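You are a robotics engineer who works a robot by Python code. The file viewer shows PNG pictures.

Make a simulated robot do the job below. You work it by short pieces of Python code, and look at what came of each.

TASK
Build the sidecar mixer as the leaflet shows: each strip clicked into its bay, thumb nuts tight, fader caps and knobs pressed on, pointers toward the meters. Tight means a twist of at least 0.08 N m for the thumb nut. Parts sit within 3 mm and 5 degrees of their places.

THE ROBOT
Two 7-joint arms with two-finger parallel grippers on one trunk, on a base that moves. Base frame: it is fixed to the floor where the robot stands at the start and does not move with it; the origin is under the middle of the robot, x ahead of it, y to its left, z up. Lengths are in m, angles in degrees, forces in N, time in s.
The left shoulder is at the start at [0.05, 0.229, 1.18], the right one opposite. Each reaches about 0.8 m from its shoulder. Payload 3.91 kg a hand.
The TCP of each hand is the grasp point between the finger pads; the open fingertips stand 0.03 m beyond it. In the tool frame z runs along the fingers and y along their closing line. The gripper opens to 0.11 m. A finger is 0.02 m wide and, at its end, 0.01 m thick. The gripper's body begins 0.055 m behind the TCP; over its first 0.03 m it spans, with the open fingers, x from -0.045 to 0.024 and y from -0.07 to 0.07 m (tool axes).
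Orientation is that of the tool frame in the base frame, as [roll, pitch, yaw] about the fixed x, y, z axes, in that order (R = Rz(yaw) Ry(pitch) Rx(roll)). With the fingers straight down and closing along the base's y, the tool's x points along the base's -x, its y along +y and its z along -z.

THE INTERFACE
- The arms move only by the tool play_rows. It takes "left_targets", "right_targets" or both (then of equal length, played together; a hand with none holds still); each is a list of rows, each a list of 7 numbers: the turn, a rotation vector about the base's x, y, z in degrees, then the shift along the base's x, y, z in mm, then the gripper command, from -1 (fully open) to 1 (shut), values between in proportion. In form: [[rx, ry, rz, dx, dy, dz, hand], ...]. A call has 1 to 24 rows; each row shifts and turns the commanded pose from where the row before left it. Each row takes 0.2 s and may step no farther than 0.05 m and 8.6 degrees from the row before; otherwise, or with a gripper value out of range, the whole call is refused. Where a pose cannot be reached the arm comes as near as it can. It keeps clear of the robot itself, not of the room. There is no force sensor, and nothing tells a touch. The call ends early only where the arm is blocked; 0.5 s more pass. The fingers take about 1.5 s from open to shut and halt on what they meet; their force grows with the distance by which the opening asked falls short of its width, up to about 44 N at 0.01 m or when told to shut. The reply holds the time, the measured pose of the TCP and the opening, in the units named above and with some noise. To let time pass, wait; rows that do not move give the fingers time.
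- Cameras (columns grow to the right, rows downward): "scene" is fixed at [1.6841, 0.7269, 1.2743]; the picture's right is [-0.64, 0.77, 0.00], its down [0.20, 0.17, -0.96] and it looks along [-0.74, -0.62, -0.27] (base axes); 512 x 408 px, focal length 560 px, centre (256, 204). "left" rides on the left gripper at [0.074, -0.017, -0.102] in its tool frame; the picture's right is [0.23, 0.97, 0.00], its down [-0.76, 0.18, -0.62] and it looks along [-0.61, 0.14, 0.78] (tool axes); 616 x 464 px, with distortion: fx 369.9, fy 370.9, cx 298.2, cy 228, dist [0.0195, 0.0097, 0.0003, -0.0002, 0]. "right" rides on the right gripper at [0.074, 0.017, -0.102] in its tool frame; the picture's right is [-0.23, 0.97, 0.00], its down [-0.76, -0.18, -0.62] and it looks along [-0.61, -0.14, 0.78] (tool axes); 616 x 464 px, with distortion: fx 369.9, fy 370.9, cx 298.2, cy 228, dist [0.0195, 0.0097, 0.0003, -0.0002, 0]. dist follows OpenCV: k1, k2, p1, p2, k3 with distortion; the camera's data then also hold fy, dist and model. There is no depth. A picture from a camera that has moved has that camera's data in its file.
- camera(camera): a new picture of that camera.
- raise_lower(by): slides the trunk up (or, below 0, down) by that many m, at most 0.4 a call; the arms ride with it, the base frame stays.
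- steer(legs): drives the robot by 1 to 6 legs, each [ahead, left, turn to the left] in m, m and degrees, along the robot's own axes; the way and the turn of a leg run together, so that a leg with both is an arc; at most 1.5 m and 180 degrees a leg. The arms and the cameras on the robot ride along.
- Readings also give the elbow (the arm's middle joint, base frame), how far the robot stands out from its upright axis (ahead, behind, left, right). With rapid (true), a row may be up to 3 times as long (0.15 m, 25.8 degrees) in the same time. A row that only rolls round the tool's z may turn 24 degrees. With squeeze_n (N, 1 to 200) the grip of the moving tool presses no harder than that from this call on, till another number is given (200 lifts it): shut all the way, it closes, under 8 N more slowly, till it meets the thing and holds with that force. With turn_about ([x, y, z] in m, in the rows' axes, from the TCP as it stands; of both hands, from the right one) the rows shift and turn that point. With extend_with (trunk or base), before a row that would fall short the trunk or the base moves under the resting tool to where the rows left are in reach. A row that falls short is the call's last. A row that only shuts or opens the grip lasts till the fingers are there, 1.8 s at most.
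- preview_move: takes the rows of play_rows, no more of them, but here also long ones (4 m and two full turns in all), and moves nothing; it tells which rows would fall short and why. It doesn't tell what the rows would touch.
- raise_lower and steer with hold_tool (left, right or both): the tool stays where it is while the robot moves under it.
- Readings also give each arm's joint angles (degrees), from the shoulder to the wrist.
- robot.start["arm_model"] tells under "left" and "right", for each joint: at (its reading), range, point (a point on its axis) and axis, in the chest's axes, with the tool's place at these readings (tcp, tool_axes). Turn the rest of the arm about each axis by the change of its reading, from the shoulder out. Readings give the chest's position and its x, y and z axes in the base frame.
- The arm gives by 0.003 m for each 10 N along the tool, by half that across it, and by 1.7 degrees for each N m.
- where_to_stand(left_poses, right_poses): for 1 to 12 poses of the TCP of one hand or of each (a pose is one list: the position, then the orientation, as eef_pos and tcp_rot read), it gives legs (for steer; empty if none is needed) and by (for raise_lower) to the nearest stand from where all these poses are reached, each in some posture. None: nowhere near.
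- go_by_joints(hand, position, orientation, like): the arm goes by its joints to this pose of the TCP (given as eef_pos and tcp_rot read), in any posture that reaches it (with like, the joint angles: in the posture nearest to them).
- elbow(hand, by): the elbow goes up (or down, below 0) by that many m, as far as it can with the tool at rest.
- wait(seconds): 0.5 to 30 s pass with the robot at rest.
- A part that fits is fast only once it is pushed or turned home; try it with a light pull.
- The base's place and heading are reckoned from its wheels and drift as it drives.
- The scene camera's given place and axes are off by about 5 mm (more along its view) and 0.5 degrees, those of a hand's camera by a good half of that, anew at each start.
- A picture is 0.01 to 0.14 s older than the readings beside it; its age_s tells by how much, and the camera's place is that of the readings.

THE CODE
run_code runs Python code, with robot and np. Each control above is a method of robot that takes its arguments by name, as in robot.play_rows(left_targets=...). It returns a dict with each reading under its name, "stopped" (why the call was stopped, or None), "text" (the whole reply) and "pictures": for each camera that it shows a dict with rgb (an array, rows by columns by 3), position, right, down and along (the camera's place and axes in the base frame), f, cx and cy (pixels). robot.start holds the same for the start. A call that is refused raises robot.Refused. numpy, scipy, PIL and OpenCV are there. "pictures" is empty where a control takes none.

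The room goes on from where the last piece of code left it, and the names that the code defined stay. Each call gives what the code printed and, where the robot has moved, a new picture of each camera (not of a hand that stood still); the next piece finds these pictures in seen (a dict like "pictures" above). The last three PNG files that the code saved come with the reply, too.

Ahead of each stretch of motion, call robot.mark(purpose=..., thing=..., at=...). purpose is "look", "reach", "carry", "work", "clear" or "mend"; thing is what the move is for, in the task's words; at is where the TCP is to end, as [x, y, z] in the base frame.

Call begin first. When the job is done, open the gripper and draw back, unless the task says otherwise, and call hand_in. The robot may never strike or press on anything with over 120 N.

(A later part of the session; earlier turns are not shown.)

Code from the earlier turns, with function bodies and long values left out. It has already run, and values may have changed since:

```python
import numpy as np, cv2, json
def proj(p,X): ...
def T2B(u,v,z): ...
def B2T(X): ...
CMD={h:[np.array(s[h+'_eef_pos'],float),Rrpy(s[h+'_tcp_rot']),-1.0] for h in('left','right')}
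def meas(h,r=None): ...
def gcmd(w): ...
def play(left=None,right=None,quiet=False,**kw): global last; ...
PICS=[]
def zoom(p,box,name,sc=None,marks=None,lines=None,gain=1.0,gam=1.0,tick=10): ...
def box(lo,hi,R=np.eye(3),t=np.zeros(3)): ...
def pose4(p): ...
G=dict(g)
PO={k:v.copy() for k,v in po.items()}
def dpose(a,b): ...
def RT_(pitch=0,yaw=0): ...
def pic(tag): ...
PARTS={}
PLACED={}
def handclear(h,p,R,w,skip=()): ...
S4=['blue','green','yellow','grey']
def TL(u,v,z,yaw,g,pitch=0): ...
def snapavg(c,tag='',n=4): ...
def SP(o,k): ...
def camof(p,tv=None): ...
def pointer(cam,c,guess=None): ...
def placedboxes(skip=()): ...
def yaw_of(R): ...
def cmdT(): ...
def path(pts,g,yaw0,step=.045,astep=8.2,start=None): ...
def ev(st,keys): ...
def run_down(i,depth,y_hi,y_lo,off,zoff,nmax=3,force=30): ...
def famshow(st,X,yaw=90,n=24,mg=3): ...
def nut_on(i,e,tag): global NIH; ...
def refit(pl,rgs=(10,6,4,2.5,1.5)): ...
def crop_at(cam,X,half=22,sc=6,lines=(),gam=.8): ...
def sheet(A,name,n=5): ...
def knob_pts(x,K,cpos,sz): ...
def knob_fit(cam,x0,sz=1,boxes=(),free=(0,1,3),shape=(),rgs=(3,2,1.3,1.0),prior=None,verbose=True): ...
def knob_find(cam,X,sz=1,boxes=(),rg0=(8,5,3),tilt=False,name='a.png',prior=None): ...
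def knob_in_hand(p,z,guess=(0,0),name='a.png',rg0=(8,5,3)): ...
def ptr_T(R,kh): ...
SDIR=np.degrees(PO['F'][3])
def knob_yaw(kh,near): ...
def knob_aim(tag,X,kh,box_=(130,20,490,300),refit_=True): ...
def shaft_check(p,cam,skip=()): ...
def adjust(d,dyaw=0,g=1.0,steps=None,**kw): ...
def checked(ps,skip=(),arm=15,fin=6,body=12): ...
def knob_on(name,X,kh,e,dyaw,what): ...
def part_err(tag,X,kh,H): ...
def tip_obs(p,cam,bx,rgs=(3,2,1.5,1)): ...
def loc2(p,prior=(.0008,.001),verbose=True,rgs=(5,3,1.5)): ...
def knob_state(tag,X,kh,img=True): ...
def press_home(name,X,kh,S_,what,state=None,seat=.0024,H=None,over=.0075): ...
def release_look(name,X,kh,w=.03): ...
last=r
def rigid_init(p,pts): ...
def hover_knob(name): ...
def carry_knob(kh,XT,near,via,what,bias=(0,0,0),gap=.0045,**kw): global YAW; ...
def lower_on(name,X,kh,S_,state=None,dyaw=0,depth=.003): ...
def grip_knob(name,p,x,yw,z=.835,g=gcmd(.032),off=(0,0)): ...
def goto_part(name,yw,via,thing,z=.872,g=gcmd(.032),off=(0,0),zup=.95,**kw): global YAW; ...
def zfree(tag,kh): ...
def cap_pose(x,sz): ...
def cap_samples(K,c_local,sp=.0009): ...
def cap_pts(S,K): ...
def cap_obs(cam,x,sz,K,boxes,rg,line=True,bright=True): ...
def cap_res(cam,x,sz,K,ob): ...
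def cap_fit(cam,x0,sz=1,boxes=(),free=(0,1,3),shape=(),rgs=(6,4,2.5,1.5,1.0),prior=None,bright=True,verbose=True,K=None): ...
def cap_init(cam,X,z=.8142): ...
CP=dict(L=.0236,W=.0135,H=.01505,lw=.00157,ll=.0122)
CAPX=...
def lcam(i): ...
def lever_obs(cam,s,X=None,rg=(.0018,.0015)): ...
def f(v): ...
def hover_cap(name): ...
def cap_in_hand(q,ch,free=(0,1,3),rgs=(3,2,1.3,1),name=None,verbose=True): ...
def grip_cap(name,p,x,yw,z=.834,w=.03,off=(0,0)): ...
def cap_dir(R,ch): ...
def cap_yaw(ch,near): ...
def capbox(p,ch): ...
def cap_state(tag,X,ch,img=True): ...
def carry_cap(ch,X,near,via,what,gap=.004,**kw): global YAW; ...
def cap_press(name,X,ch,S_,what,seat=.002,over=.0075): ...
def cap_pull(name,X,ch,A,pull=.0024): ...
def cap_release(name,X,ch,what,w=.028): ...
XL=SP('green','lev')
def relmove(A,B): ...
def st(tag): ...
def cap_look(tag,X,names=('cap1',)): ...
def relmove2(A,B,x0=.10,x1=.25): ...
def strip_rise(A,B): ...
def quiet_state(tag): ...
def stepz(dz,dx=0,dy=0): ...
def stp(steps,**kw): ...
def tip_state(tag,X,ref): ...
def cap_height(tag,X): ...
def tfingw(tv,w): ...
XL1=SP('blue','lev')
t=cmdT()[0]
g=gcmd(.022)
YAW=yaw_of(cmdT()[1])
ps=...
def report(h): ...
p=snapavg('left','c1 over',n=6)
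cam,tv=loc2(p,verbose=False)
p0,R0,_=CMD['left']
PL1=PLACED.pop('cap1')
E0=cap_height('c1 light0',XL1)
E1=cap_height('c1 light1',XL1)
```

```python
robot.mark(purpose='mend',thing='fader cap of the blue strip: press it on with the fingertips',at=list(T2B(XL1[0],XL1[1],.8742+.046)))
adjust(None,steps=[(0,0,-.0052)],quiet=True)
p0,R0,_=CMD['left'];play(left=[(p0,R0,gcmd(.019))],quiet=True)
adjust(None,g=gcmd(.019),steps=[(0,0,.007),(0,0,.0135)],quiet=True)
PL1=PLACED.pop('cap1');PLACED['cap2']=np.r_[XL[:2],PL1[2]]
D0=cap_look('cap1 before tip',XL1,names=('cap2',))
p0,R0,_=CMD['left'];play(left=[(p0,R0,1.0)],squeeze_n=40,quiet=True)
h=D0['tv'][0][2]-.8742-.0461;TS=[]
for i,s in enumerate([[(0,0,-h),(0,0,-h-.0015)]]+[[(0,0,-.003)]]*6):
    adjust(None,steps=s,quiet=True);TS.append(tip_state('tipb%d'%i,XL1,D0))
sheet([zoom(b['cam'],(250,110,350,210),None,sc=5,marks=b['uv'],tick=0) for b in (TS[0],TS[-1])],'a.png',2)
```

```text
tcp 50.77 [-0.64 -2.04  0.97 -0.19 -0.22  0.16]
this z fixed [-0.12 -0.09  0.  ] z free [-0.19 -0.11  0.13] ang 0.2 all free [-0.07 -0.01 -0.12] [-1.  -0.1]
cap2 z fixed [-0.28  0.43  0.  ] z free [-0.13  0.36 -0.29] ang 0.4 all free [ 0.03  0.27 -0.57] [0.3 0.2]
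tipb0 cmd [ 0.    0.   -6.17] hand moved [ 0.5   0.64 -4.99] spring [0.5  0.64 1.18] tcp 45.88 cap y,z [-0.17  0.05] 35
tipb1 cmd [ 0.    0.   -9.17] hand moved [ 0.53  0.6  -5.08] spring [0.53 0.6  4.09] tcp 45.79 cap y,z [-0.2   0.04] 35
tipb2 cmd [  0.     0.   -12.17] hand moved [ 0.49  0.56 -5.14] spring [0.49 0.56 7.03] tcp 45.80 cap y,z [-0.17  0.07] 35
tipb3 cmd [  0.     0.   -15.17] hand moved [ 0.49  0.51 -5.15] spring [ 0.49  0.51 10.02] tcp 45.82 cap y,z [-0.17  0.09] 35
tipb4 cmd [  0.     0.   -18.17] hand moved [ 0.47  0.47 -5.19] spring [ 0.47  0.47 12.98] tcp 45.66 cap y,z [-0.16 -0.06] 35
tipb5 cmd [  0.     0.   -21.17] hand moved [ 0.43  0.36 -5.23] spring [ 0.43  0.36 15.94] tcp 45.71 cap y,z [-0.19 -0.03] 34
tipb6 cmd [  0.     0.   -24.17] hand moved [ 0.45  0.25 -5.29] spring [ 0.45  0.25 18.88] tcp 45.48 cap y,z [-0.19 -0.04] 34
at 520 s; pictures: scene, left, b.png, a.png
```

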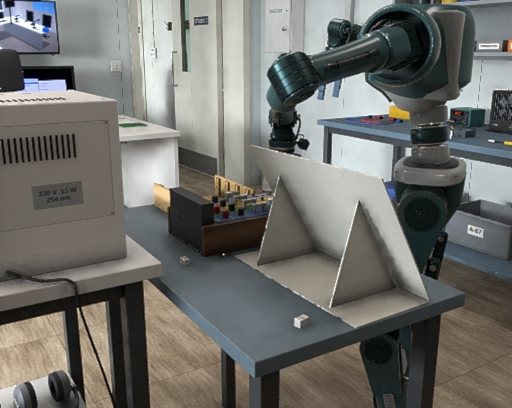

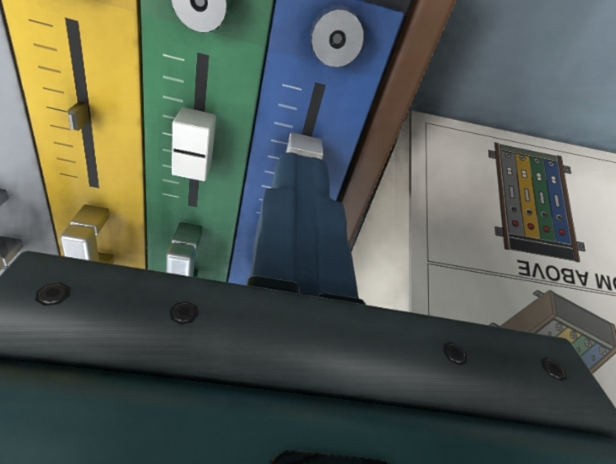

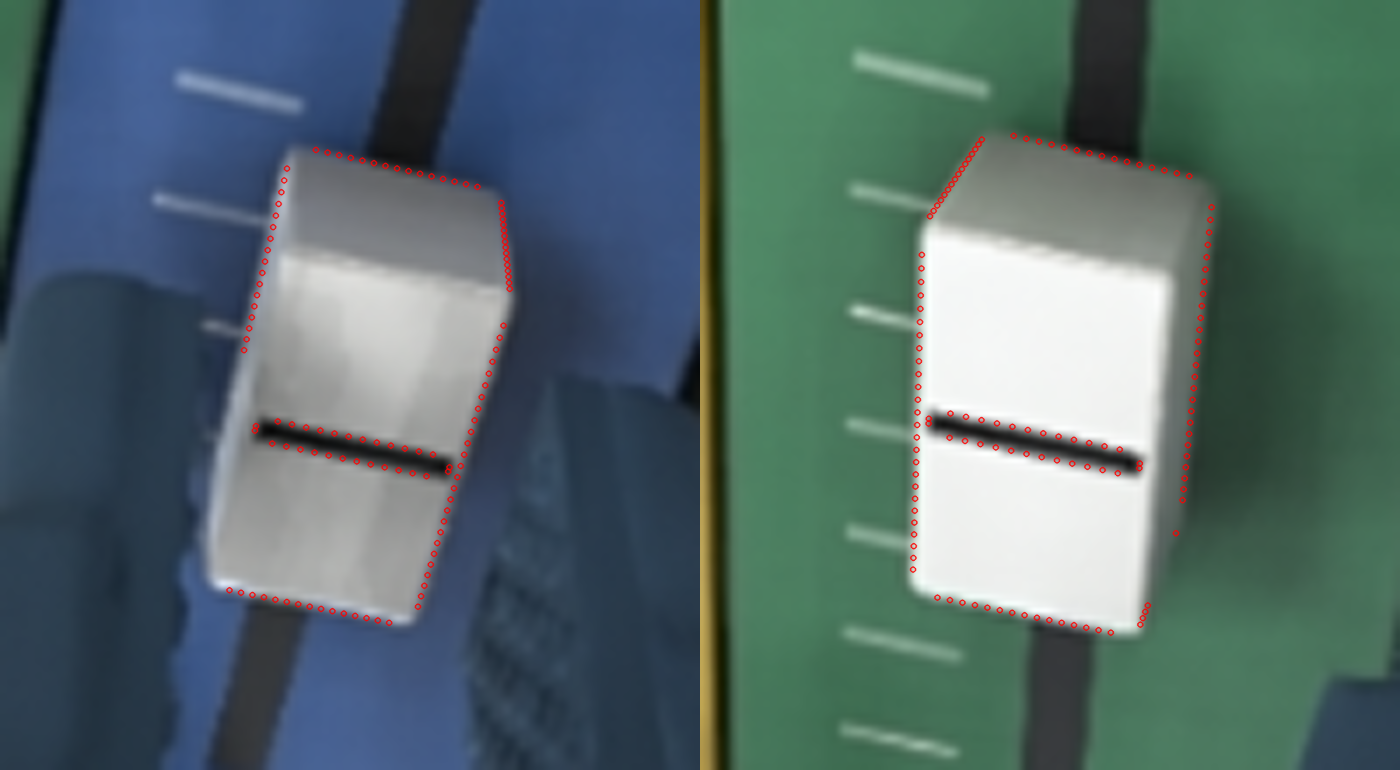

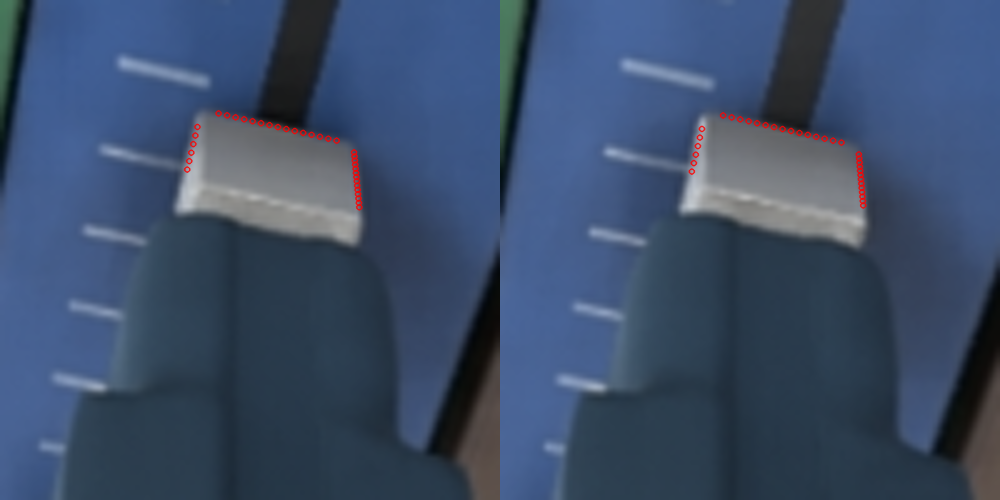

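```python
robot.mark(purpose='work',thing='try the fader cap of the blue strip with a light pull',at=list(T2B(XL1[0],XL1[1],.8742+.042)))
z0=cmdT()[0][2]-.8742
adjust(None,steps=[(0,0,.036-z0),(0,0,.044-z0),(0,0,.0495-z0)],quiet=True)
p0,R0,_=CMD['left'];play(left=[(p0,R0,gcmd(.019))],quiet=True)
adjust(None,g=gcmd(.019),steps=[(0,0,-.007),(0,0,-.013)],quiet=True)
p0,R0,_=CMD['left'];play(left=[(p0,R0,1.0)],squeeze_n=1,quiet=True)
E0=cap_height('c1 light2',XL1)
adjust(None,steps=[(0,0,.0015),(0,0,.003),(0,0,.0045)],quiet=True)
E1=cap_height('c1 light3',XL1)
sheet([zoom(b['cam'],(245,120,355,240),None,sc=5,marks=b['uv'],tick=0) for b in (E0,E1)],'a.png',2)
```

```text
c1 light2 tcp 38.58 w 0.0136 cap y,z [-0.12  0.72] 102
c1 light3 tcp 42.45 w 0.0136 cap y,z [-0.37  3.64] 102
at 524 s; pictures: scene, left, a.png
```

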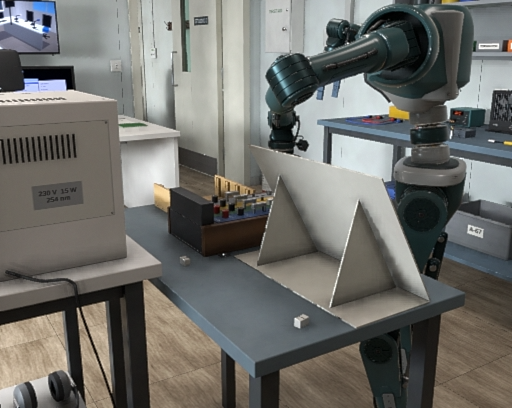

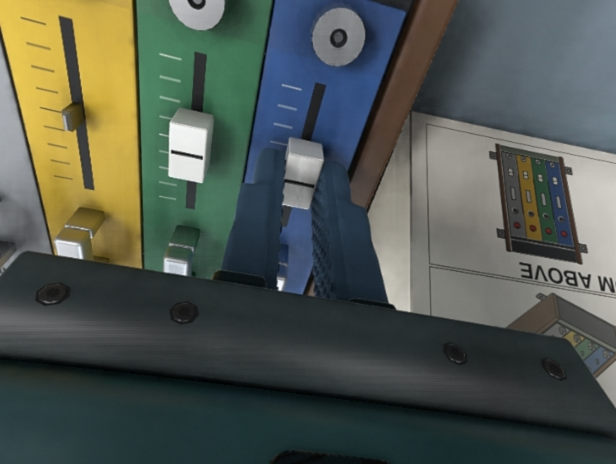

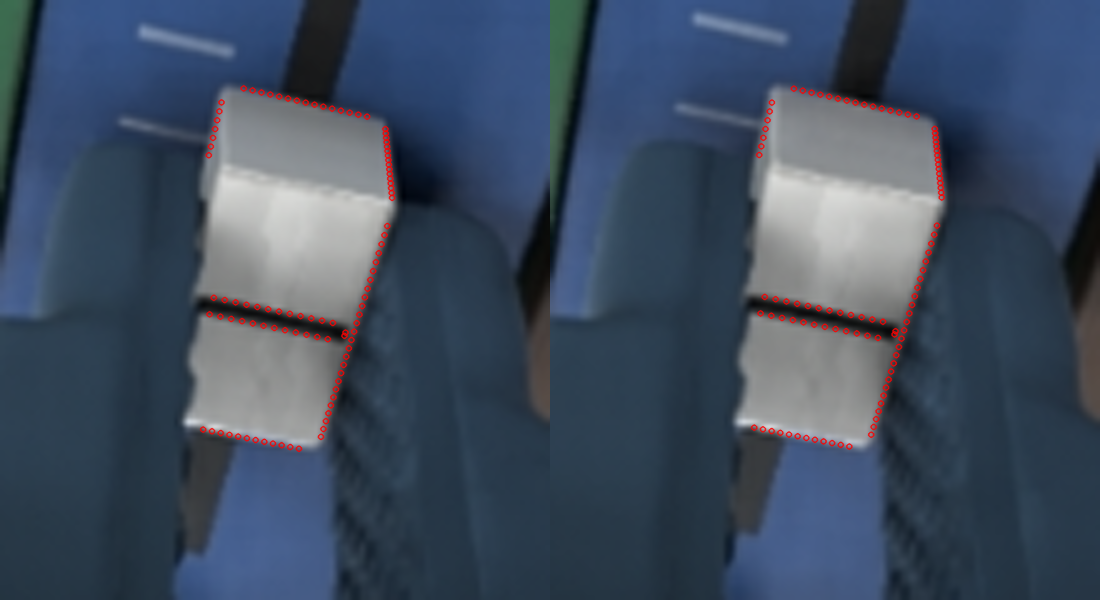

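```python
for i in range(18,51):
    p=PICS[i]
    if p.get('cam')=='right' and 'meas' in p: print(i,'%-14s'%p['tag'],'cmd',(p['cmd'][0]*1000).round(1),'meas-cmd',((p['meas'][0]-p['cmd'][0])*1000).round(1),'w',p.get('w'))
print({k:np.round(v,4) for k,v in PO.items()})
print(robot.start['text'][:3000])
```

```text
18 blue level     cmd [ 621.3 -145.2  957.8] meas-cmd [-1.4 -0.9 -0.6] w None
20 blue 17        cmd [ 622.  -145.7  928.9] meas-cmd [-1.   0.1  0.4] w None
22 blue 5         cmd [ 623.  -145.9  916.3] meas-cmd [-0.5 -0.3  0.3] w None
24 blue pressed   cmd [ 623.  -145.9  903.4] meas-cmd [-0.5 -0.3  8.9] w None
26 blue pressed2  cmd [ 623.  -145.9  899.4] meas-cmd [-0.5 -0.3 12.9] w None
27 blue pull      cmd [ 623.  -145.9  914.9] meas-cmd [-0.5 -0.3 -2.6] w None
29 green open     cmd [ 473.1 -551.4  910.2] meas-cmd [ 0.  -0.4  1.2] w None
30 green hover    cmd [ 600.1 -186.9  986.7] meas-cmd [ 0.8 -1.8  0.5] w None
32 green in       cmd [ 606.3 -187.8  951.3] meas-cmd [ 0.1  1.4 -0.6] w None
34 green 4        cmd [ 606.9 -189.5  914.8] meas-cmd [ 0.1 -0.5  1. ] w None
35 green seated   cmd [ 606.9 -189.5  914.9] meas-cmd [ 0.7 -0.2 -2.8] w None
37 yellow open    cmd [ 532.8 -375.4  910.4] meas-cmd [1.  0.2 0.5] w None
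38 yellow hover   cmd [ 586.3 -230.7  984.6] meas-cmd [-0.3  0.7 -0.2] w None
40 yellow in      cmd [ 591.1 -232.9  950.2] meas-cmd [ 0.3  0.2 -0.2] w None
42 low            cmd [ 591.4 -233.   913.3] meas-cmd [1.1 0.7 0.8] w None
43 yellow seated  cmd [ 591.4 -233.   912.8] meas-cmd [-1.2  1.3 -2.8] w None
45 grey open      cmd [ 512.7 -433.9  910.6] meas-cmd [-0.5  0.4  0.3] w None
46 grey hover     cmd [ 570.  -273.8  985.5] meas-cmd [ 0.3  0.3 -0.1] w None
48 grey in        cmd [ 576.4 -275.6  949.8] meas-cmd [ 1.1 -0.2  1.1] w None
49 low            cmd [ 576.9 -276.5  912.6] meas-cmd [1.3 0.9 0.3] w None
50 grey seated    cmd [ 576.9 -276.5  913. ] meas-cmd [ 0.5  1.1 -2.8] w None
{'F': array([ 0.0506, -0.5601,  0.8714, -0.02  ]), 'blue': array([ 0.0519, -0.491 ,  0.8742, -0.02  ]), 'green': array([ 0.051 , -0.537 ,  0.8742, -0.02  ]), 'yellow': array([ 0.0501, -0.5831,  0.8742, -0.02  ]), 'grey': array([ 0.0492, -0.6292,  0.8742, -0.02  ])}
time: 0.0
left_eef_pos: [0.4745, 0.1209, 1.123]
left_tcp_rot: [179.9, 0.0, -180.0]
left_opening: 0.11
left_joint angles: [108.9, 30.7, -92.2, 90.6, -73.6, 97.2, -119.3]
left_elbow: [0.3122, 0.3709, 1.271]
right_eef_pos: [0.3092, -0.1693, 1.1987]
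right_tcp_rot: [179.9, 0.1, -180.0]
right_opening: 0.1099
right_joint angles: [105.7, 44.8, -62.9, 120.5, -58.4, 115.2, -94.3]
right_elbow: [0.2694, -0.4347, 1.252]
trunk travel left (down, up): [-0.4, 0.103]
robot x, y, heading: [0.0006, 0.0027, 0.1]
stands out: [0.521, 0.295, 0.432, 0.504]
chest position: [-0.0002, -0.0007, 1.1813]
chest axes: [[1.0, 0.0, 0.0], [0.0, 1.0, 0.0], [0.0, 0.0, 1.0]]
at 524 s; pictures: none, as the robot has not moved
```

```python
XK=SP('green','tone')
robot.mark(purpose='mend',thing='try the black knob of the green strip with a light pull',at=list(T2B(XK[0],XK[1],.8742+.038)))
adjust(None,steps=[(0,0,-.0045)],quiet=True)
p0,R0,_=CMD['left'];play(left=[(p0,R0,gcmd(.024))],quiet=True);PLACED['cap1']=PL1
t=cmdT()[0];g=gcmd(.026);YAW=yaw_of(cmdT()[1])
ps=path([(t[0],t[1],.8742+.056,YAW),(t[0]+.02,t[1]-.025,.8742+.072,YAW),(XK[0]-.02,XK[1],.8742+.074,YAW),(XK[0],XK[1],.8742+.064,YAW),(XK[0],XK[1],.8742+.054,YAW)],g,YAW,step=.035)
checked(ps,skip=('cap1','bla2'));play(left=ps)
p=snapavg('left','k2 over',n=6);p['occ']=placedboxes();cam,tv=loc2(p,verbose=False);print((tv[0]-XK)*1000,cmdT()[0]);OV=dict(p=p,cam=cam,tv=tv)
```

```text
sim: arm 52 fingers (12, 'cap2') body (48, 'leaflet') joint margin 17 ok True end [73, 61, -98, 103, -104, 70, -81] [ 0.256 -0.262  1.227]
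left t 526.8 T [ 0.2263 -0.5385  0.9301] err mm [1.6 1.6 1.9] open 0.0252 q [73.5, 61.5, -98.4, 102.9, -103.6, 69.8, -80.6] elbowT [ 0.254 -0.259  1.23 ] stop None
[ 1.0165  1.5884 41.6129] [ 0.2253 -0.5405  0.9282]
at 527 s; pictures: scene, left
```

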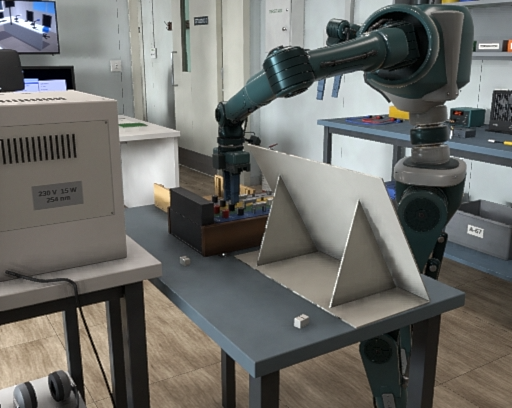

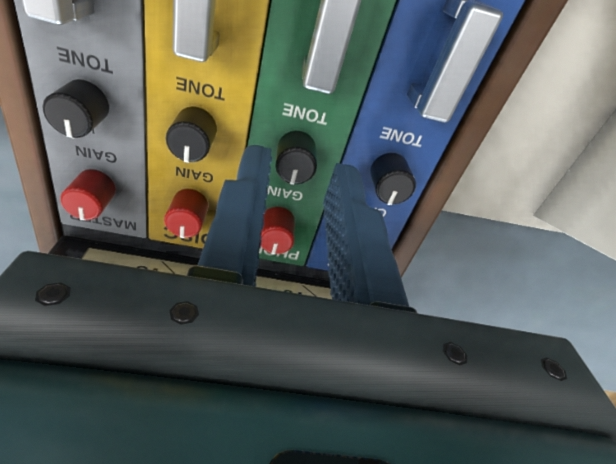

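```python
adjust(None,g=gcmd(.026),steps=[(-.0005,-.0013,-.009),(-.0005,-.0013,-.017)],quiet=True)
def knob_height(tag,X):
    p=snapavg('left',tag,n=6);top=np.r_[X[:2],.8742+.0205];p['occ']=placedboxes()+[box(top+[-.0095,-.0095,-.02],top+[.0095,.0095,.007])];me=[k for k in PLACED if np.linalg.norm(PLACED[k][:2]-X[:2])<.005];p['placed']=[k for k in PLACED if k not in me]
    cam,tv=loc2(p,verbose=False);x,K,uv=knob_fit(cam,[*top,np.radians(SDIR),0,0],1,tfingw(tv,p['w']),free=(0,1),rgs=(9,6,4,2.5,1.5),verbose=False,noptr=True)
    o=cam['position'];d=x[:3]-o;t=((X-o)[:2]@d[:2])/(d[:2]@d[:2]);Y=o+t*d
    print(tag,'tcp',((tv[0]-[X[0],X[1],.8742])*1000).round(2),'w',p['w'],'knob if on axis',((Y-top)*1000).round(2),'ptr %.1f'%(pointer(cam,x[:3])[1]-SDIR),len(uv));return dict(p=p,cam=cam,tv=tv,uv=uv,x=x,Y=Y)
E_=knob_height('k2 open',XK)
p0,R0,_=CMD['left'];play(left=[(p0,R0,1.0)],squeeze_n=2,quiet=True)
E0=knob_height('k2 light0',XK)
adjust(None,steps=[(0,0,.0025),(0,0,.005)],quiet=True)
E1=knob_height('k2 light1',XK)
sheet([zoom(b['cam'],(245,120,355,240),None,sc=5,marks=b['uv'],tick=0,gam=.7) for b in (E0,E1)],'a.png',2)
```

```text
k2 open tcp [ 0.36 -1.57 38.31] w 0.0252 knob if on axis [ 0.01 -0.02  0.46] ptr -0.1 58
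k2 light0 tcp [ 0.43 -0.02 38.79] w 0.0178 knob if on axis [ 0.01 -0.03  0.44] ptr -0.6 47
k2 light1 tcp [ 0.51  0.02 39.68] w 0.0177 knob if on axis [ 0.01 -0.03  0.47] ptr -1.0 46
at 530 s; pictures: scene, left, a.png
```

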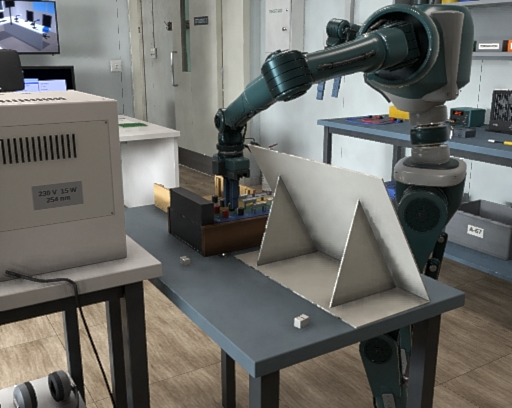

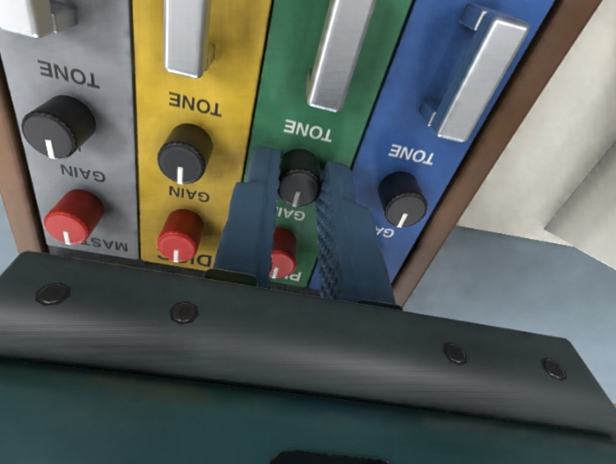

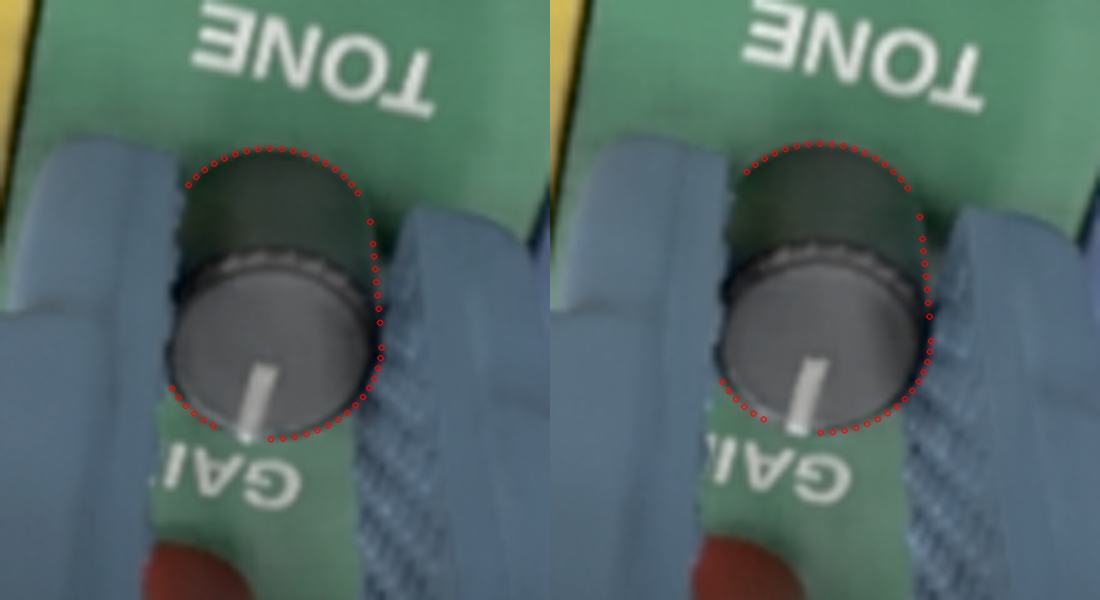

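```python
print('vis-cmd open',dpose(E_['tv'],E_['p']['cmdT'])[:3],'closed',dpose(E0['tv'],E0['p']['cmdT'])[:3],'pulled',dpose(E1['tv'],E1['p']['cmdT'])[:3])
adjust(None,steps=[(0,.0014,0),(0,.0014,0)],quiet=True)
E2=knob_height('k2 light2',XK);print(dpose(E2['tv'],E2['p']['cmdT'])[:3])
```

```text
vis-cmd open [ 0.86 -0.27  1.31] closed [0.93 1.28 1.79] pulled [ 1.01  1.32 -2.32]
k2 light2 tcp [ 0.44  0.09 40.47] w 0.0177 knob if on axis [ 0.01 -0.04  0.45] ptr -0.3 45
[ 0.94 -0.01 -1.53]
at 531 s; pictures: scene
```

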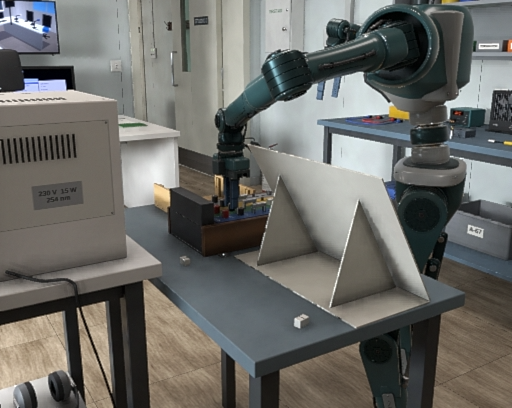

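```python
robot.mark(purpose='clear',thing='black knob (TONE) of the green strip',at=list(CMD['left'][0]))
p0,R0,_=CMD['left'];play(left=[(p0,R0,gcmd(.026))],quiet=True)
E3=knob_height('k2 light3',XK);print(dpose(E3['tv'],E3['p']['cmdT'])[:3],relmove2(E2,E3))
for tag in ['c2 light0','c2 light1','c1 light0','c1 light1','c1 light2','c1 light3']:
    p=pic(tag);cam,tv=loc2(p,verbose=False);print(tag,dpose(tv,p['cmdT'])[:3])
```

```text
k2 light3 tcp [ 0.52 -2.34 43.61] w 0.026 knob if on axis [ 0.01 -0.04  0.33] ptr -0.1 62
[ 1.02 -2.44  1.61] (array([ 2.  , -1.34, -1.57]), 9776)
c2 light0 [ 0.17 -2.07  1.02]
c2 light1 [-0.19 -1.85  0.23]
c1 light0 [ 1.54 -1.62 -1.28]
c1 light1 [ 1.35 -1.18 -0.01]
c1 light2 [ 1.34 -1.22  2.08]
c1 light3 [ 0.83 -1.69  1.45]
at 532 s; pictures: scene, left
```

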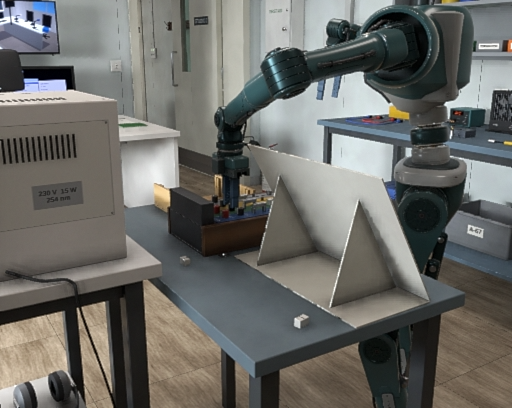

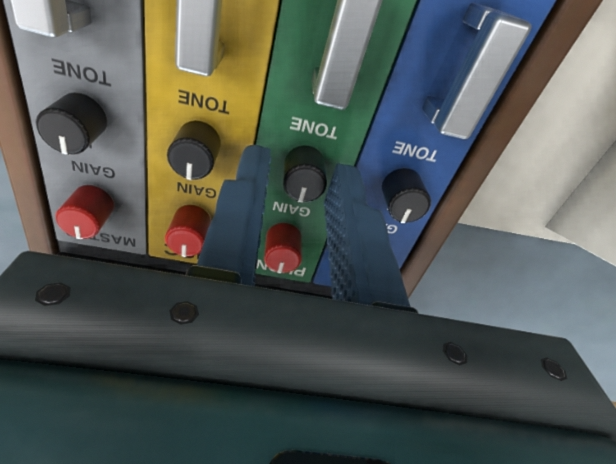

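```python
robot.mark(purpose='mend',thing='fader cap of the green strip',at=list(T2B(XL[0],XL[1],.8742+.037)))
t=cmdT()[0];g=gcmd(.021);YAW=yaw_of(cmdT()[1])
ps=path([(t[0],t[1],.8742+.058,YAW,gcmd(.026)),(t[0]-.015,t[1],.8742+.072,YAW),(XL[0]+.02,XL[1],.8742+.070,YAW),(XL[0],XL[1],.8742+.058,YAW),(XL[0],XL[1],.8742+.048,YAW)],g,YAW,step=.035)
checked(ps,skip=('cap2','bla2'));play(left=ps)
def cap_pos(tag,X,verbose=True):
    p=snapavg('left',tag,n=8);top=np.r_[X[:2],.8742+.0012+CP['H']];p['occ']=placedboxes()+[box(top+[-.013,-.008,-.02],top+[.013,.008,.002])]
    cam,tv=loc2(p,verbose=False);bx=tfingw(tv,p['w']-.001)
    x,K,uv=cap_fit(cam,np.r_[top,np.radians(SDIR),0,0],1,bx,free=(0,1,3),rgs=(3,2,1.3,1),bright=False,verbose=False)
    h=(tv[0]+tv[1]@[0,0,.026]-np.r_[X[:2],.8742])*1000
    if verbose: print(tag,'cap',((x[:2]-X[:2])*1000).round(2),'ang %.1f'%(np.degrees(x[3])-SDIR),len(uv),'| hand',h[:2].round(2),'tcp %.2f'%((tv[0][2]-.8742)*1000),'w',p['w'])
    return dict(p=p,cam=cam,tv=tv,uv=uv,x=x,c=(x[:2]-X[:2])*1000,h=h)
N0=cap_pos('n2 over',XL)
```

```text
sim: arm 56 fingers (10, 'cap1') body (55, 'leaflet') joint margin 24 ok True end [72, 54, -103, 119, -113, 72, -56] [ 0.252 -0.296  1.212]
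left t 533.4 T [ 0.1052 -0.5398  0.9244] err mm [ 0.7 -2.   2.2] open 0.0204 q [71.2, 54.1, -101.0, 118.7, -113.1, 73.1, -55.9] elbowT [ 0.252 -0.298  1.21 ] stop None
n2 over cap [-0.16  0.2 ] ang -0.3 142 | hand [ 0.66 -2.3 ] tcp 49.69 w 0.0204
at 533 s; pictures: scene, left
```

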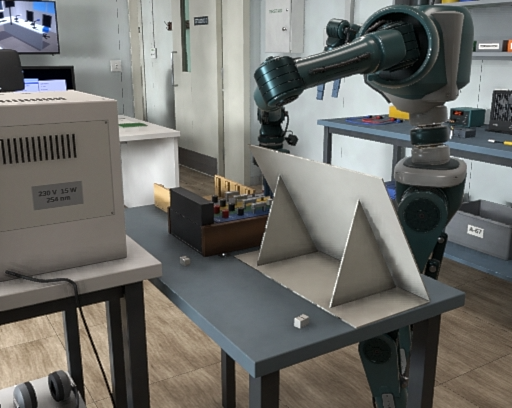

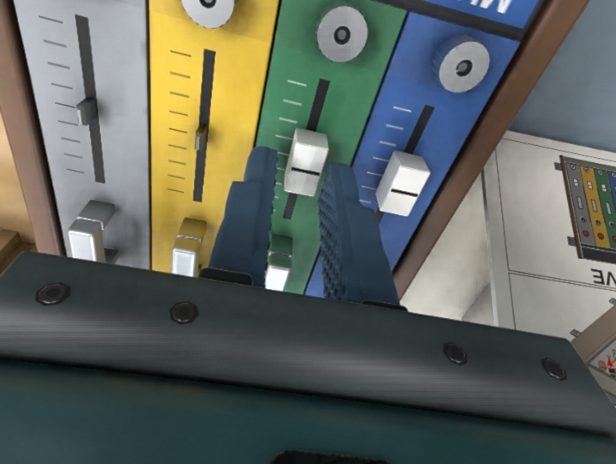

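```python
adjust(None,g=gcmd(.022),steps=[(0,.001,-.006),(0,.001,-.012)],quiet=True)
N1=cap_pos('n2 beside',XL)
def nudge(N,X,side,delta,tag):
    """narrow the fingers so that the finger on `side` (+1: toward +v) reaches delta mm into the cap's place"""
    half=side*(N['c'][1]-(N['h'][1]-.3))+7.0-delta;w=2*half/1000
    p0,R0,_=CMD['left'];play(left=[(p0,R0,gcmd(w))],squeeze_n=40,quiet=True);M=cap_pos(tag,X,verbose=False)
    print(tag,'asked w %.2f read %.1f'%(w*1000,M['p']['w']*1000),'cap moved',(M['c']-N['c']).round(2),'turned %.1f'%np.degrees(M['x'][3]-N['x'][3]),'hand moved',(M['h']-N['h']).round(2));return M
for dl in(0,.3,.6):
    M=nudge(N1,XL,1,dl,'nudge %.1f'%dl)
    if M['c'][1]-N1['c'][1]<-.15: break
```

```text
n2 beside cap [-0.17  0.18] ang -0.3 142 | hand [0.38 0.11] tcp 36.37 w 0.0218
nudge 0.0 asked w 14.74 read 14.4 cap moved [0.04 0.01] turned 0.6 hand moved [ 0.07 -0.01  0.06]
nudge 0.3 asked w 14.14 read 14.4 cap moved [ 0.03 -0.  ] turned 0.7 hand moved [ 0.02 -0.02  0.02]
nudge 0.6 asked w 13.54 read 14.0 cap moved [ 0.03 -0.26] turned 0.5 hand moved [-0.05 -0.04  0.04]
at 536 s; pictures: scene, left
```

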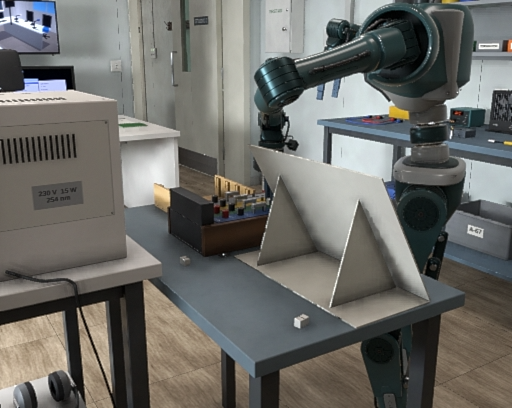

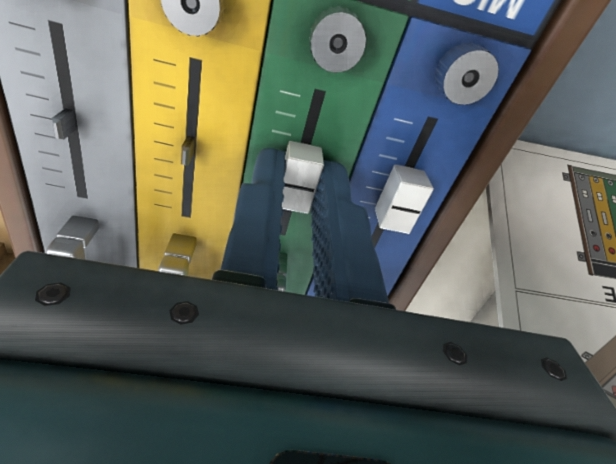

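```python
robot.mark(purpose='mend',thing='fader cap of the green strip: press it on with the fingertips',at=list(T2B(XL[0],XL[1],.8742+.046)))
p0,R0,_=CMD['left'];play(left=[(p0,R0,gcmd(.02))],quiet=True)
z0=cmdT()[0][2]-.8742;print(z0)
adjust(None,g=gcmd(.02),steps=[(0,0,.044-z0),(0,0,.0505-z0)],quiet=True)
D0=cap_pos('n2 above',XL)
p0,R0,_=CMD['left'];play(left=[(p0,R0,1.0)],squeeze_n=40,quiet=True)
h=D0['tv'][0][2]-.8742-.046
adjust(None,steps=[(0,0,-h),(0,0,-h-.003),(0,0,-h-.006),(0,0,-h-.008),(0,0,-h-.008)],quiet=True);T1=tip_state('n2 tip',XL,D0)
adjust(None,steps=[(0,0,.006),(0,0,h+.008)],quiet=True)
p0,R0,_=CMD['left'];play(left=[(p0,R0,gcmd(.022))],quiet=True)
adjust(None,g=gcmd(.022),steps=[(0,0,-.007),(0,0,-.0135)],quiet=True)
N2=cap_pos('n2 beside2',XL)
```

```text
0.03600000000000003
n2 above cap [-0.14 -0.06] ang 0.0 126 | hand [0.57 0.26] tcp 51.62 w 0.0201
n2 tip cmd [  0.     0.   -13.62] hand moved [ 0.7  -0.71 -5.99] spring [ 0.7  -0.71  7.63] tcp 45.62 cap y,z [-0.01 -0.82] 39
n2 beside2 cap [ 0.35 -0.02] ang -0.3 142 | hand [ 0.39 -1.46] tcp 37.65 w 0.0221
at 542 s; pictures: scene, left
```

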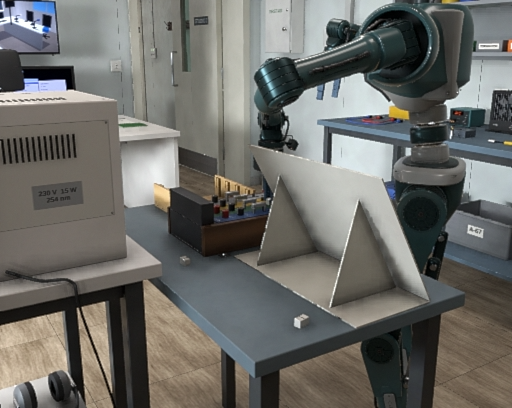

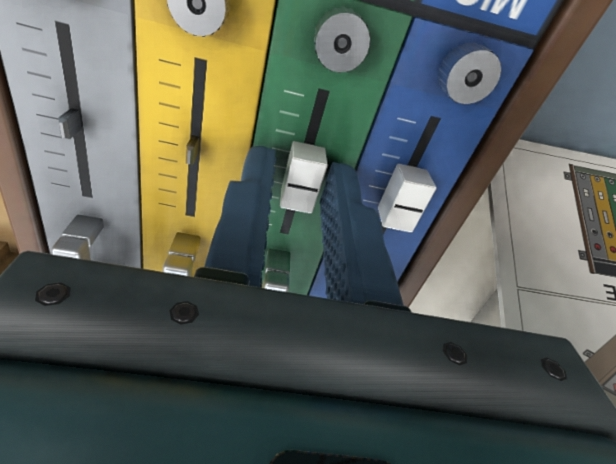

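```python
for N in (N1,D0,N2):
    y,K,uv=cap_fit(N['cam'],N['x'],1,tfingw(N['tv'],N['p']['w']-.001),free=(0,1,2,3),rgs=(1.3,1),bright=False,verbose=False)
    z,K,uv=cap_fit(N['cam'],y,1,tfingw(N['tv'],N['p']['w']-.001),free=(0,1,2,3,4,5),rgs=(1.3,1),bright=False,verbose=False)
    print(N['p']['tag'],((y[:3]-np.r_[XL[:2],.8742+CP['H']])*1000).round(2),((z[:3]-np.r_[XL[:2],.8742+CP['H']])*1000).round(2),np.degrees(z[4:]).round(1))
def nudge(N,X,side,delta,tag):
    half=side*(N['c'][1]-(N['h'][1]-.17))+6.85-delta;w=2*half/1000
    p0,R0,_=CMD['left'];play(left=[(p0,R0,gcmd(w))],squeeze_n=40,quiet=True);M=cap_pos(tag,X,verbose=False)
    print(tag,'asked w %.2f read %.1f'%(w*1000,M['p']['w']*1000),'cap moved',(M['c']-N['c']).round(2),'turned %.1f'%np.degrees(M['x'][3]-N['x'][3]),'hand moved',(M['h']-N['h']).round(2));return M
M=nudge(N2,XL,1,.4,'nudge b')
```

```text
n2 beside [-0.46  0.1   1.69] [-0.16  0.25  1.2 ] [-0.7  0.1]
n2 above [-0.51 -0.17  1.89] [-0.34 -0.05  1.55] [-0.7 -0.2]
n2 beside2 [-0.04 -0.13  1.86] [ 0.16 -0.02  1.54] [-0.5  0.1]
nudge b asked w 16.11 read 16.2 cap moved [0.01 0.01] turned 0.5 hand moved [-0.21  0.47  0.07]
at 542 s; pictures: scene, left
```

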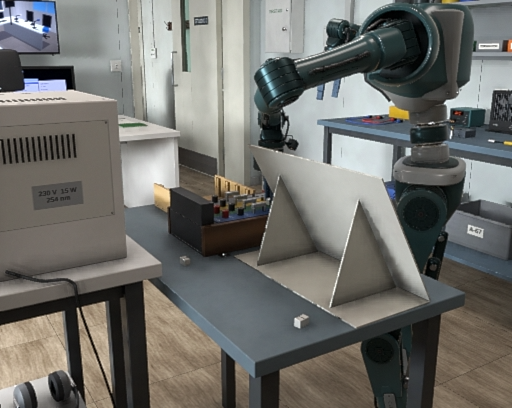

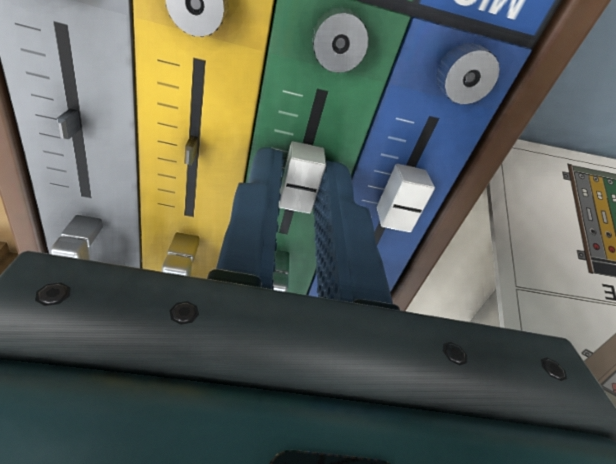

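```python
robot.mark(purpose='mend',thing='fader cap of the blue strip: press it on with the fingertips',at=list(T2B(XL1[0],XL1[1],.8742+.046)))
p0,R0,_=CMD['left'];play(left=[(p0,R0,gcmd(.022))],quiet=True)
N3=cap_pos('n2 after',XL)
t=cmdT()[0];g=gcmd(.022);YAW=yaw_of(cmdT()[1])
ps=[TL(t[0],t[1],.8742+.052,YAW,g),TL(t[0],t[1]+.010,.8742+.058,YAW,gcmd(.018)),TL(XL1[0],XL1[1]-.01,.8742+.058,YAW,gcmd(.006)),TL(XL1[0],XL1[1]+.001,.8742+.055,YAW,1.),TL(XL1[0],XL1[1]+.001,.8742+.051,YAW,1.)]
checked(ps,skip=('cap1','cap2'));play(left=ps,squeeze_n=40)
p=snapavg('left','n1 above',n=6);p['occ']=placedboxes();cam,tv=loc2(p,verbose=False);D0=dict(p=p,cam=cam,tv=tv);print(((tv[0]-np.r_[XL1[:2],.8742])*1000).round(2))
```

```text
n2 after cap [ 0.34 -0.02] ang -0.2 142 | hand [ 0.35 -1.13] tcp 37.84 w 0.0222
sim: arm 78 fingers (35, 'nut1') body (52, 'leaflet') joint margin 17 ok True end [69, 62, -103, 126, -118, 71, -56] [ 0.253 -0.251  1.22 ]
left t 544.3 T [ 0.1066 -0.4936  0.9258] err mm [ 0.9 -3.1  0.6] open 0.0 q [69.0, 62.4, -102.3, 125.9, -117.1, 71.5, -56.2] elbowT [ 0.255 -0.25   1.219] stop None
[ 1.52 -1.17 51.79]
at 544 s; pictures: scene, left
```

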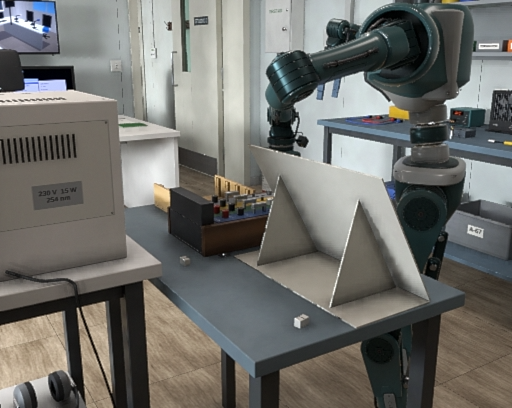

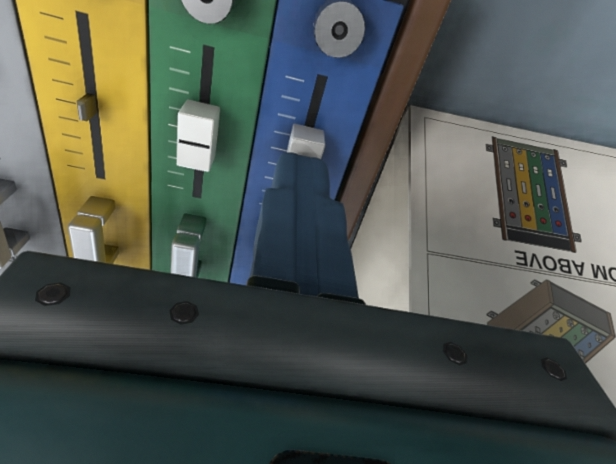

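```python
def tip_press(X,D0,tag,over=.009):
    h=D0['tv'][0][2]-.8742-.046;d=(X-D0['tv'][0])[:2]*.6
    adjust(None,steps=[(*d,-h+.001),(*d,-h-.003),(*d,-h-.0065),(*d,-h-over),(*d,-h-over)],quiet=True);T1=tip_state(tag+' tip',X,D0)
    adjust(None,steps=[(0,0,over-.002),(0,0,over+.005)],quiet=True)
    p0,R0,_=CMD['left'];play(left=[(p0,R0,gcmd(.022))],quiet=True)
    return cap_pos(tag+' after tip',X)
PL1=PLACED.pop('cap1');N=tip_press(XL1,D0,'n1');PLACED['cap1']=PL1
for tag in ['cap1 before tip']:
    p=pic(tag);cam,tv=loc2(p,verbose=False);x,K,uv=cap_fit(cam,np.r_[XL1[:2],.8742+.0012+CP['H'],np.radians(SDIR),0,0],1,tfingw(tv,p['w']-.001),free=(0,1,3),rgs=(3,2,1.3,1),bright=False,verbose=False);print(tag,((x[:2]-XL1[:2])*1000).round(2))
print([(s,(r[1][:2]*1000).round(2)) for s in S4[2:] for r in [lever_obs(N['cam'],s)] if r])
```

```text
n1 tip cmd [ -0.91   0.7  -14.79] hand moved [ 0.21  2.78 -6.9 ] spring [1.12 2.08 7.89] tcp 46.07 cap y,z [-0.3   0.06] 32
n1 after tip cap [-0.08 -0.31] ang -0.1 142 | hand [ 0.12 -0.4 ] tcp 51.89 w 0.0222
cap1 before tip [ 0.05 -0.07]
[('yellow', array([0.52, 0.08]))]
at 547 s; pictures: scene, left
```

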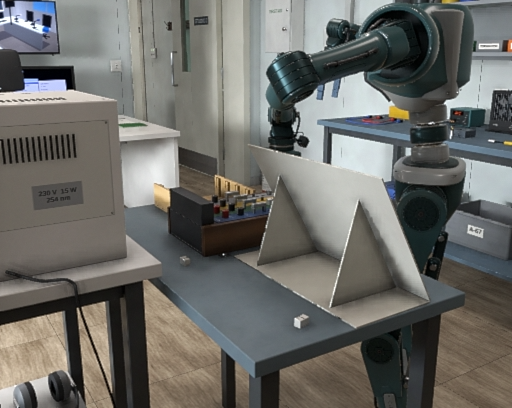

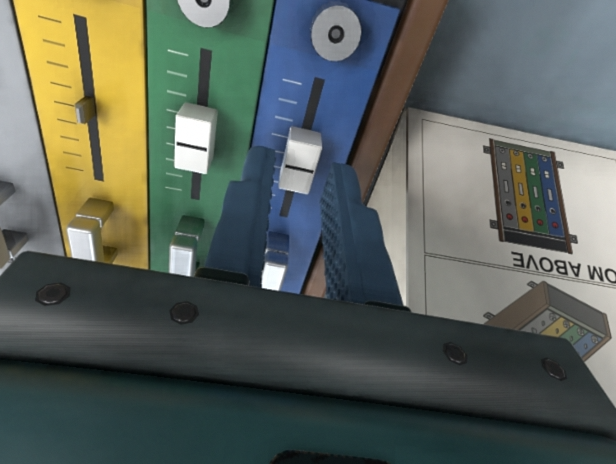

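```python
robot.mark(purpose='work',thing='try the fader cap of the blue strip with a light nudge',at=list(T2B(XL1[0],XL1[1],.8742+.038)))
PL1=PLACED.pop('cap1')
adjust(None,g=gcmd(.022),steps=[(0,.0012,-.007),(0,.0012,-.0135)],quiet=True)
N4=cap_pos('n1 beside',XL1);off=N4['h'][1]-.17-N4['c'][1];print('offset',off)
if abs(off)>.45: M=nudge(N4,XL1,-int(np.sign(off)),.4,'nudge c')
PLACED['cap1']=PL1
```

```text
n1 beside cap [ 0.07 -0.38] ang -0.2 135 | hand [ 0.37 -0.78] tcp 37.31 w 0.0222
offset -0.5622629735840233
nudge c asked w 14.02 read 13.8 cap moved [-0.02  0.1 ] turned -0.1 hand moved [-0.1   0.5  -0.06]
at 548 s; pictures: scene, left
```

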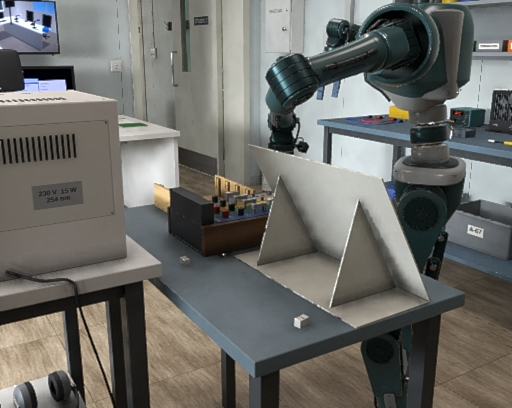

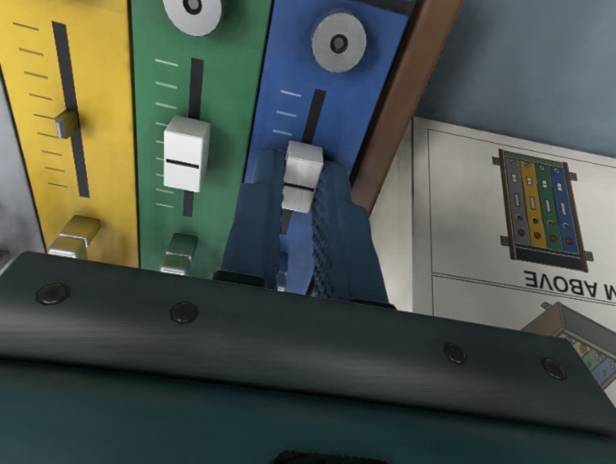

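```python
PL1=PLACED.pop('cap1')
p0,R0,_=CMD['left'];play(left=[(p0,R0,gcmd(.022))],quiet=True)
adjust(None,g=gcmd(.022),steps=[(0,.0019,0)],quiet=True)
N4=cap_pos('n1 beside2',XL1);off=N4['h'][1]-.17-N4['c'][1];print('offset',off)
if off>.45: M=nudge(N4,XL1,-1,.4,'nudge d')
PLACED['cap1']=PL1
```

```text
n1 beside2 cap [ 0.06 -0.38] ang -0.2 110 | hand [-0.19  1.56] tcp 37.57 w 0.022
offset 1.7675677744848386
nudge d asked w 16.44 read 16.6 cap moved [-0.02 -0.  ] turned -0.1 hand moved [-0.05 -0.56 -0.01]
at 550 s; pictures: scene
```

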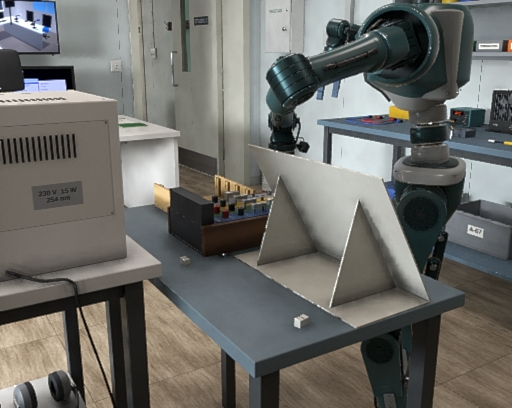

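```python
robot.mark(purpose='clear',thing='fader cap of the blue strip',at=list(CMD['left'][0]))
p0,R0,_=CMD['left'];play(left=[(p0,R0,gcmd(.025))],quiet=True)
N5=cap_pos('n1 after',XL1);PLACED['cap1']=PL1;print(PLACED.keys(),PARTS)
c=CAPX['cap_a']
for off in (0,.003,.005,.006):
    print(off,[handclear('left',np.r_[c[0]+du,c[1]+off,.834],RT_(0,92.3),.026,('cap_a',)) for du in (0,.002)])
print('lengthwise',handclear('left',np.r_[c[:2],.834],RT_(0,182.3),.036,('cap_a',)))
Rf,tf=pose4(PO['F']);print('bridge corner',tf+Rf@[G['r3'],G['W'],G['bt']])
cam=camof(pic('cap_b gripped'));Xc=[tf+Rf@[x,y,z] for x,y,z in[(G['r3'],G['W'],G['bt']),(G['r3'],G['W'],0),(G['r3'],G['co'],G['cz']),(G['r3'],G['co'],-.07),(G['r3'],G['W'],-.07)]]
zoom(cam,(416,60,616,330),'a.png',sc=4,marks=proj(cam,np.array(Xc)),tick=0,gam=.6);
```

```text
n1 after cap [ 0.02 -0.36] ang -0.5 125 | hand [0.23 2.21] tcp 37.47 w 0.0253
dict_keys(['nut1', 'nut2', 'nut4', 'nut3', 'red3', 'red2', 'red4', 'red1', 'bla1', 'bla2', 'bla3', 'bla4', 'cap2', 'cap1']) {'cap_a': array([ 0.4038, -0.4465,  0.8142]), 'cap_d': array([ 0.3584, -0.067 ,  0.8142])}
0 [((28, 'bridge'), (1, 'bridge')), ((30, 'bridge'), (3, 'bridge'))]
0.003 [((30, 'bridge'), (3, 'bridge')), ((31, 'bridge'), (4, 'bridge'))]
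0.005 [((31, 'bridge'), (4, 'bridge')), ((32, 'bridge'), (5, 'bridge'))]
0.006 [((31, 'bridge'), (5, 'bridge')), ((33, 'bridge'), (6, 'bridge'))]
lengthwise ((46, 'bridge'), (13, 'bridge'))
bridge corner [ 0.3459 -0.4729  0.9229]
at 551 s; pictures: scene, left, a.png
```

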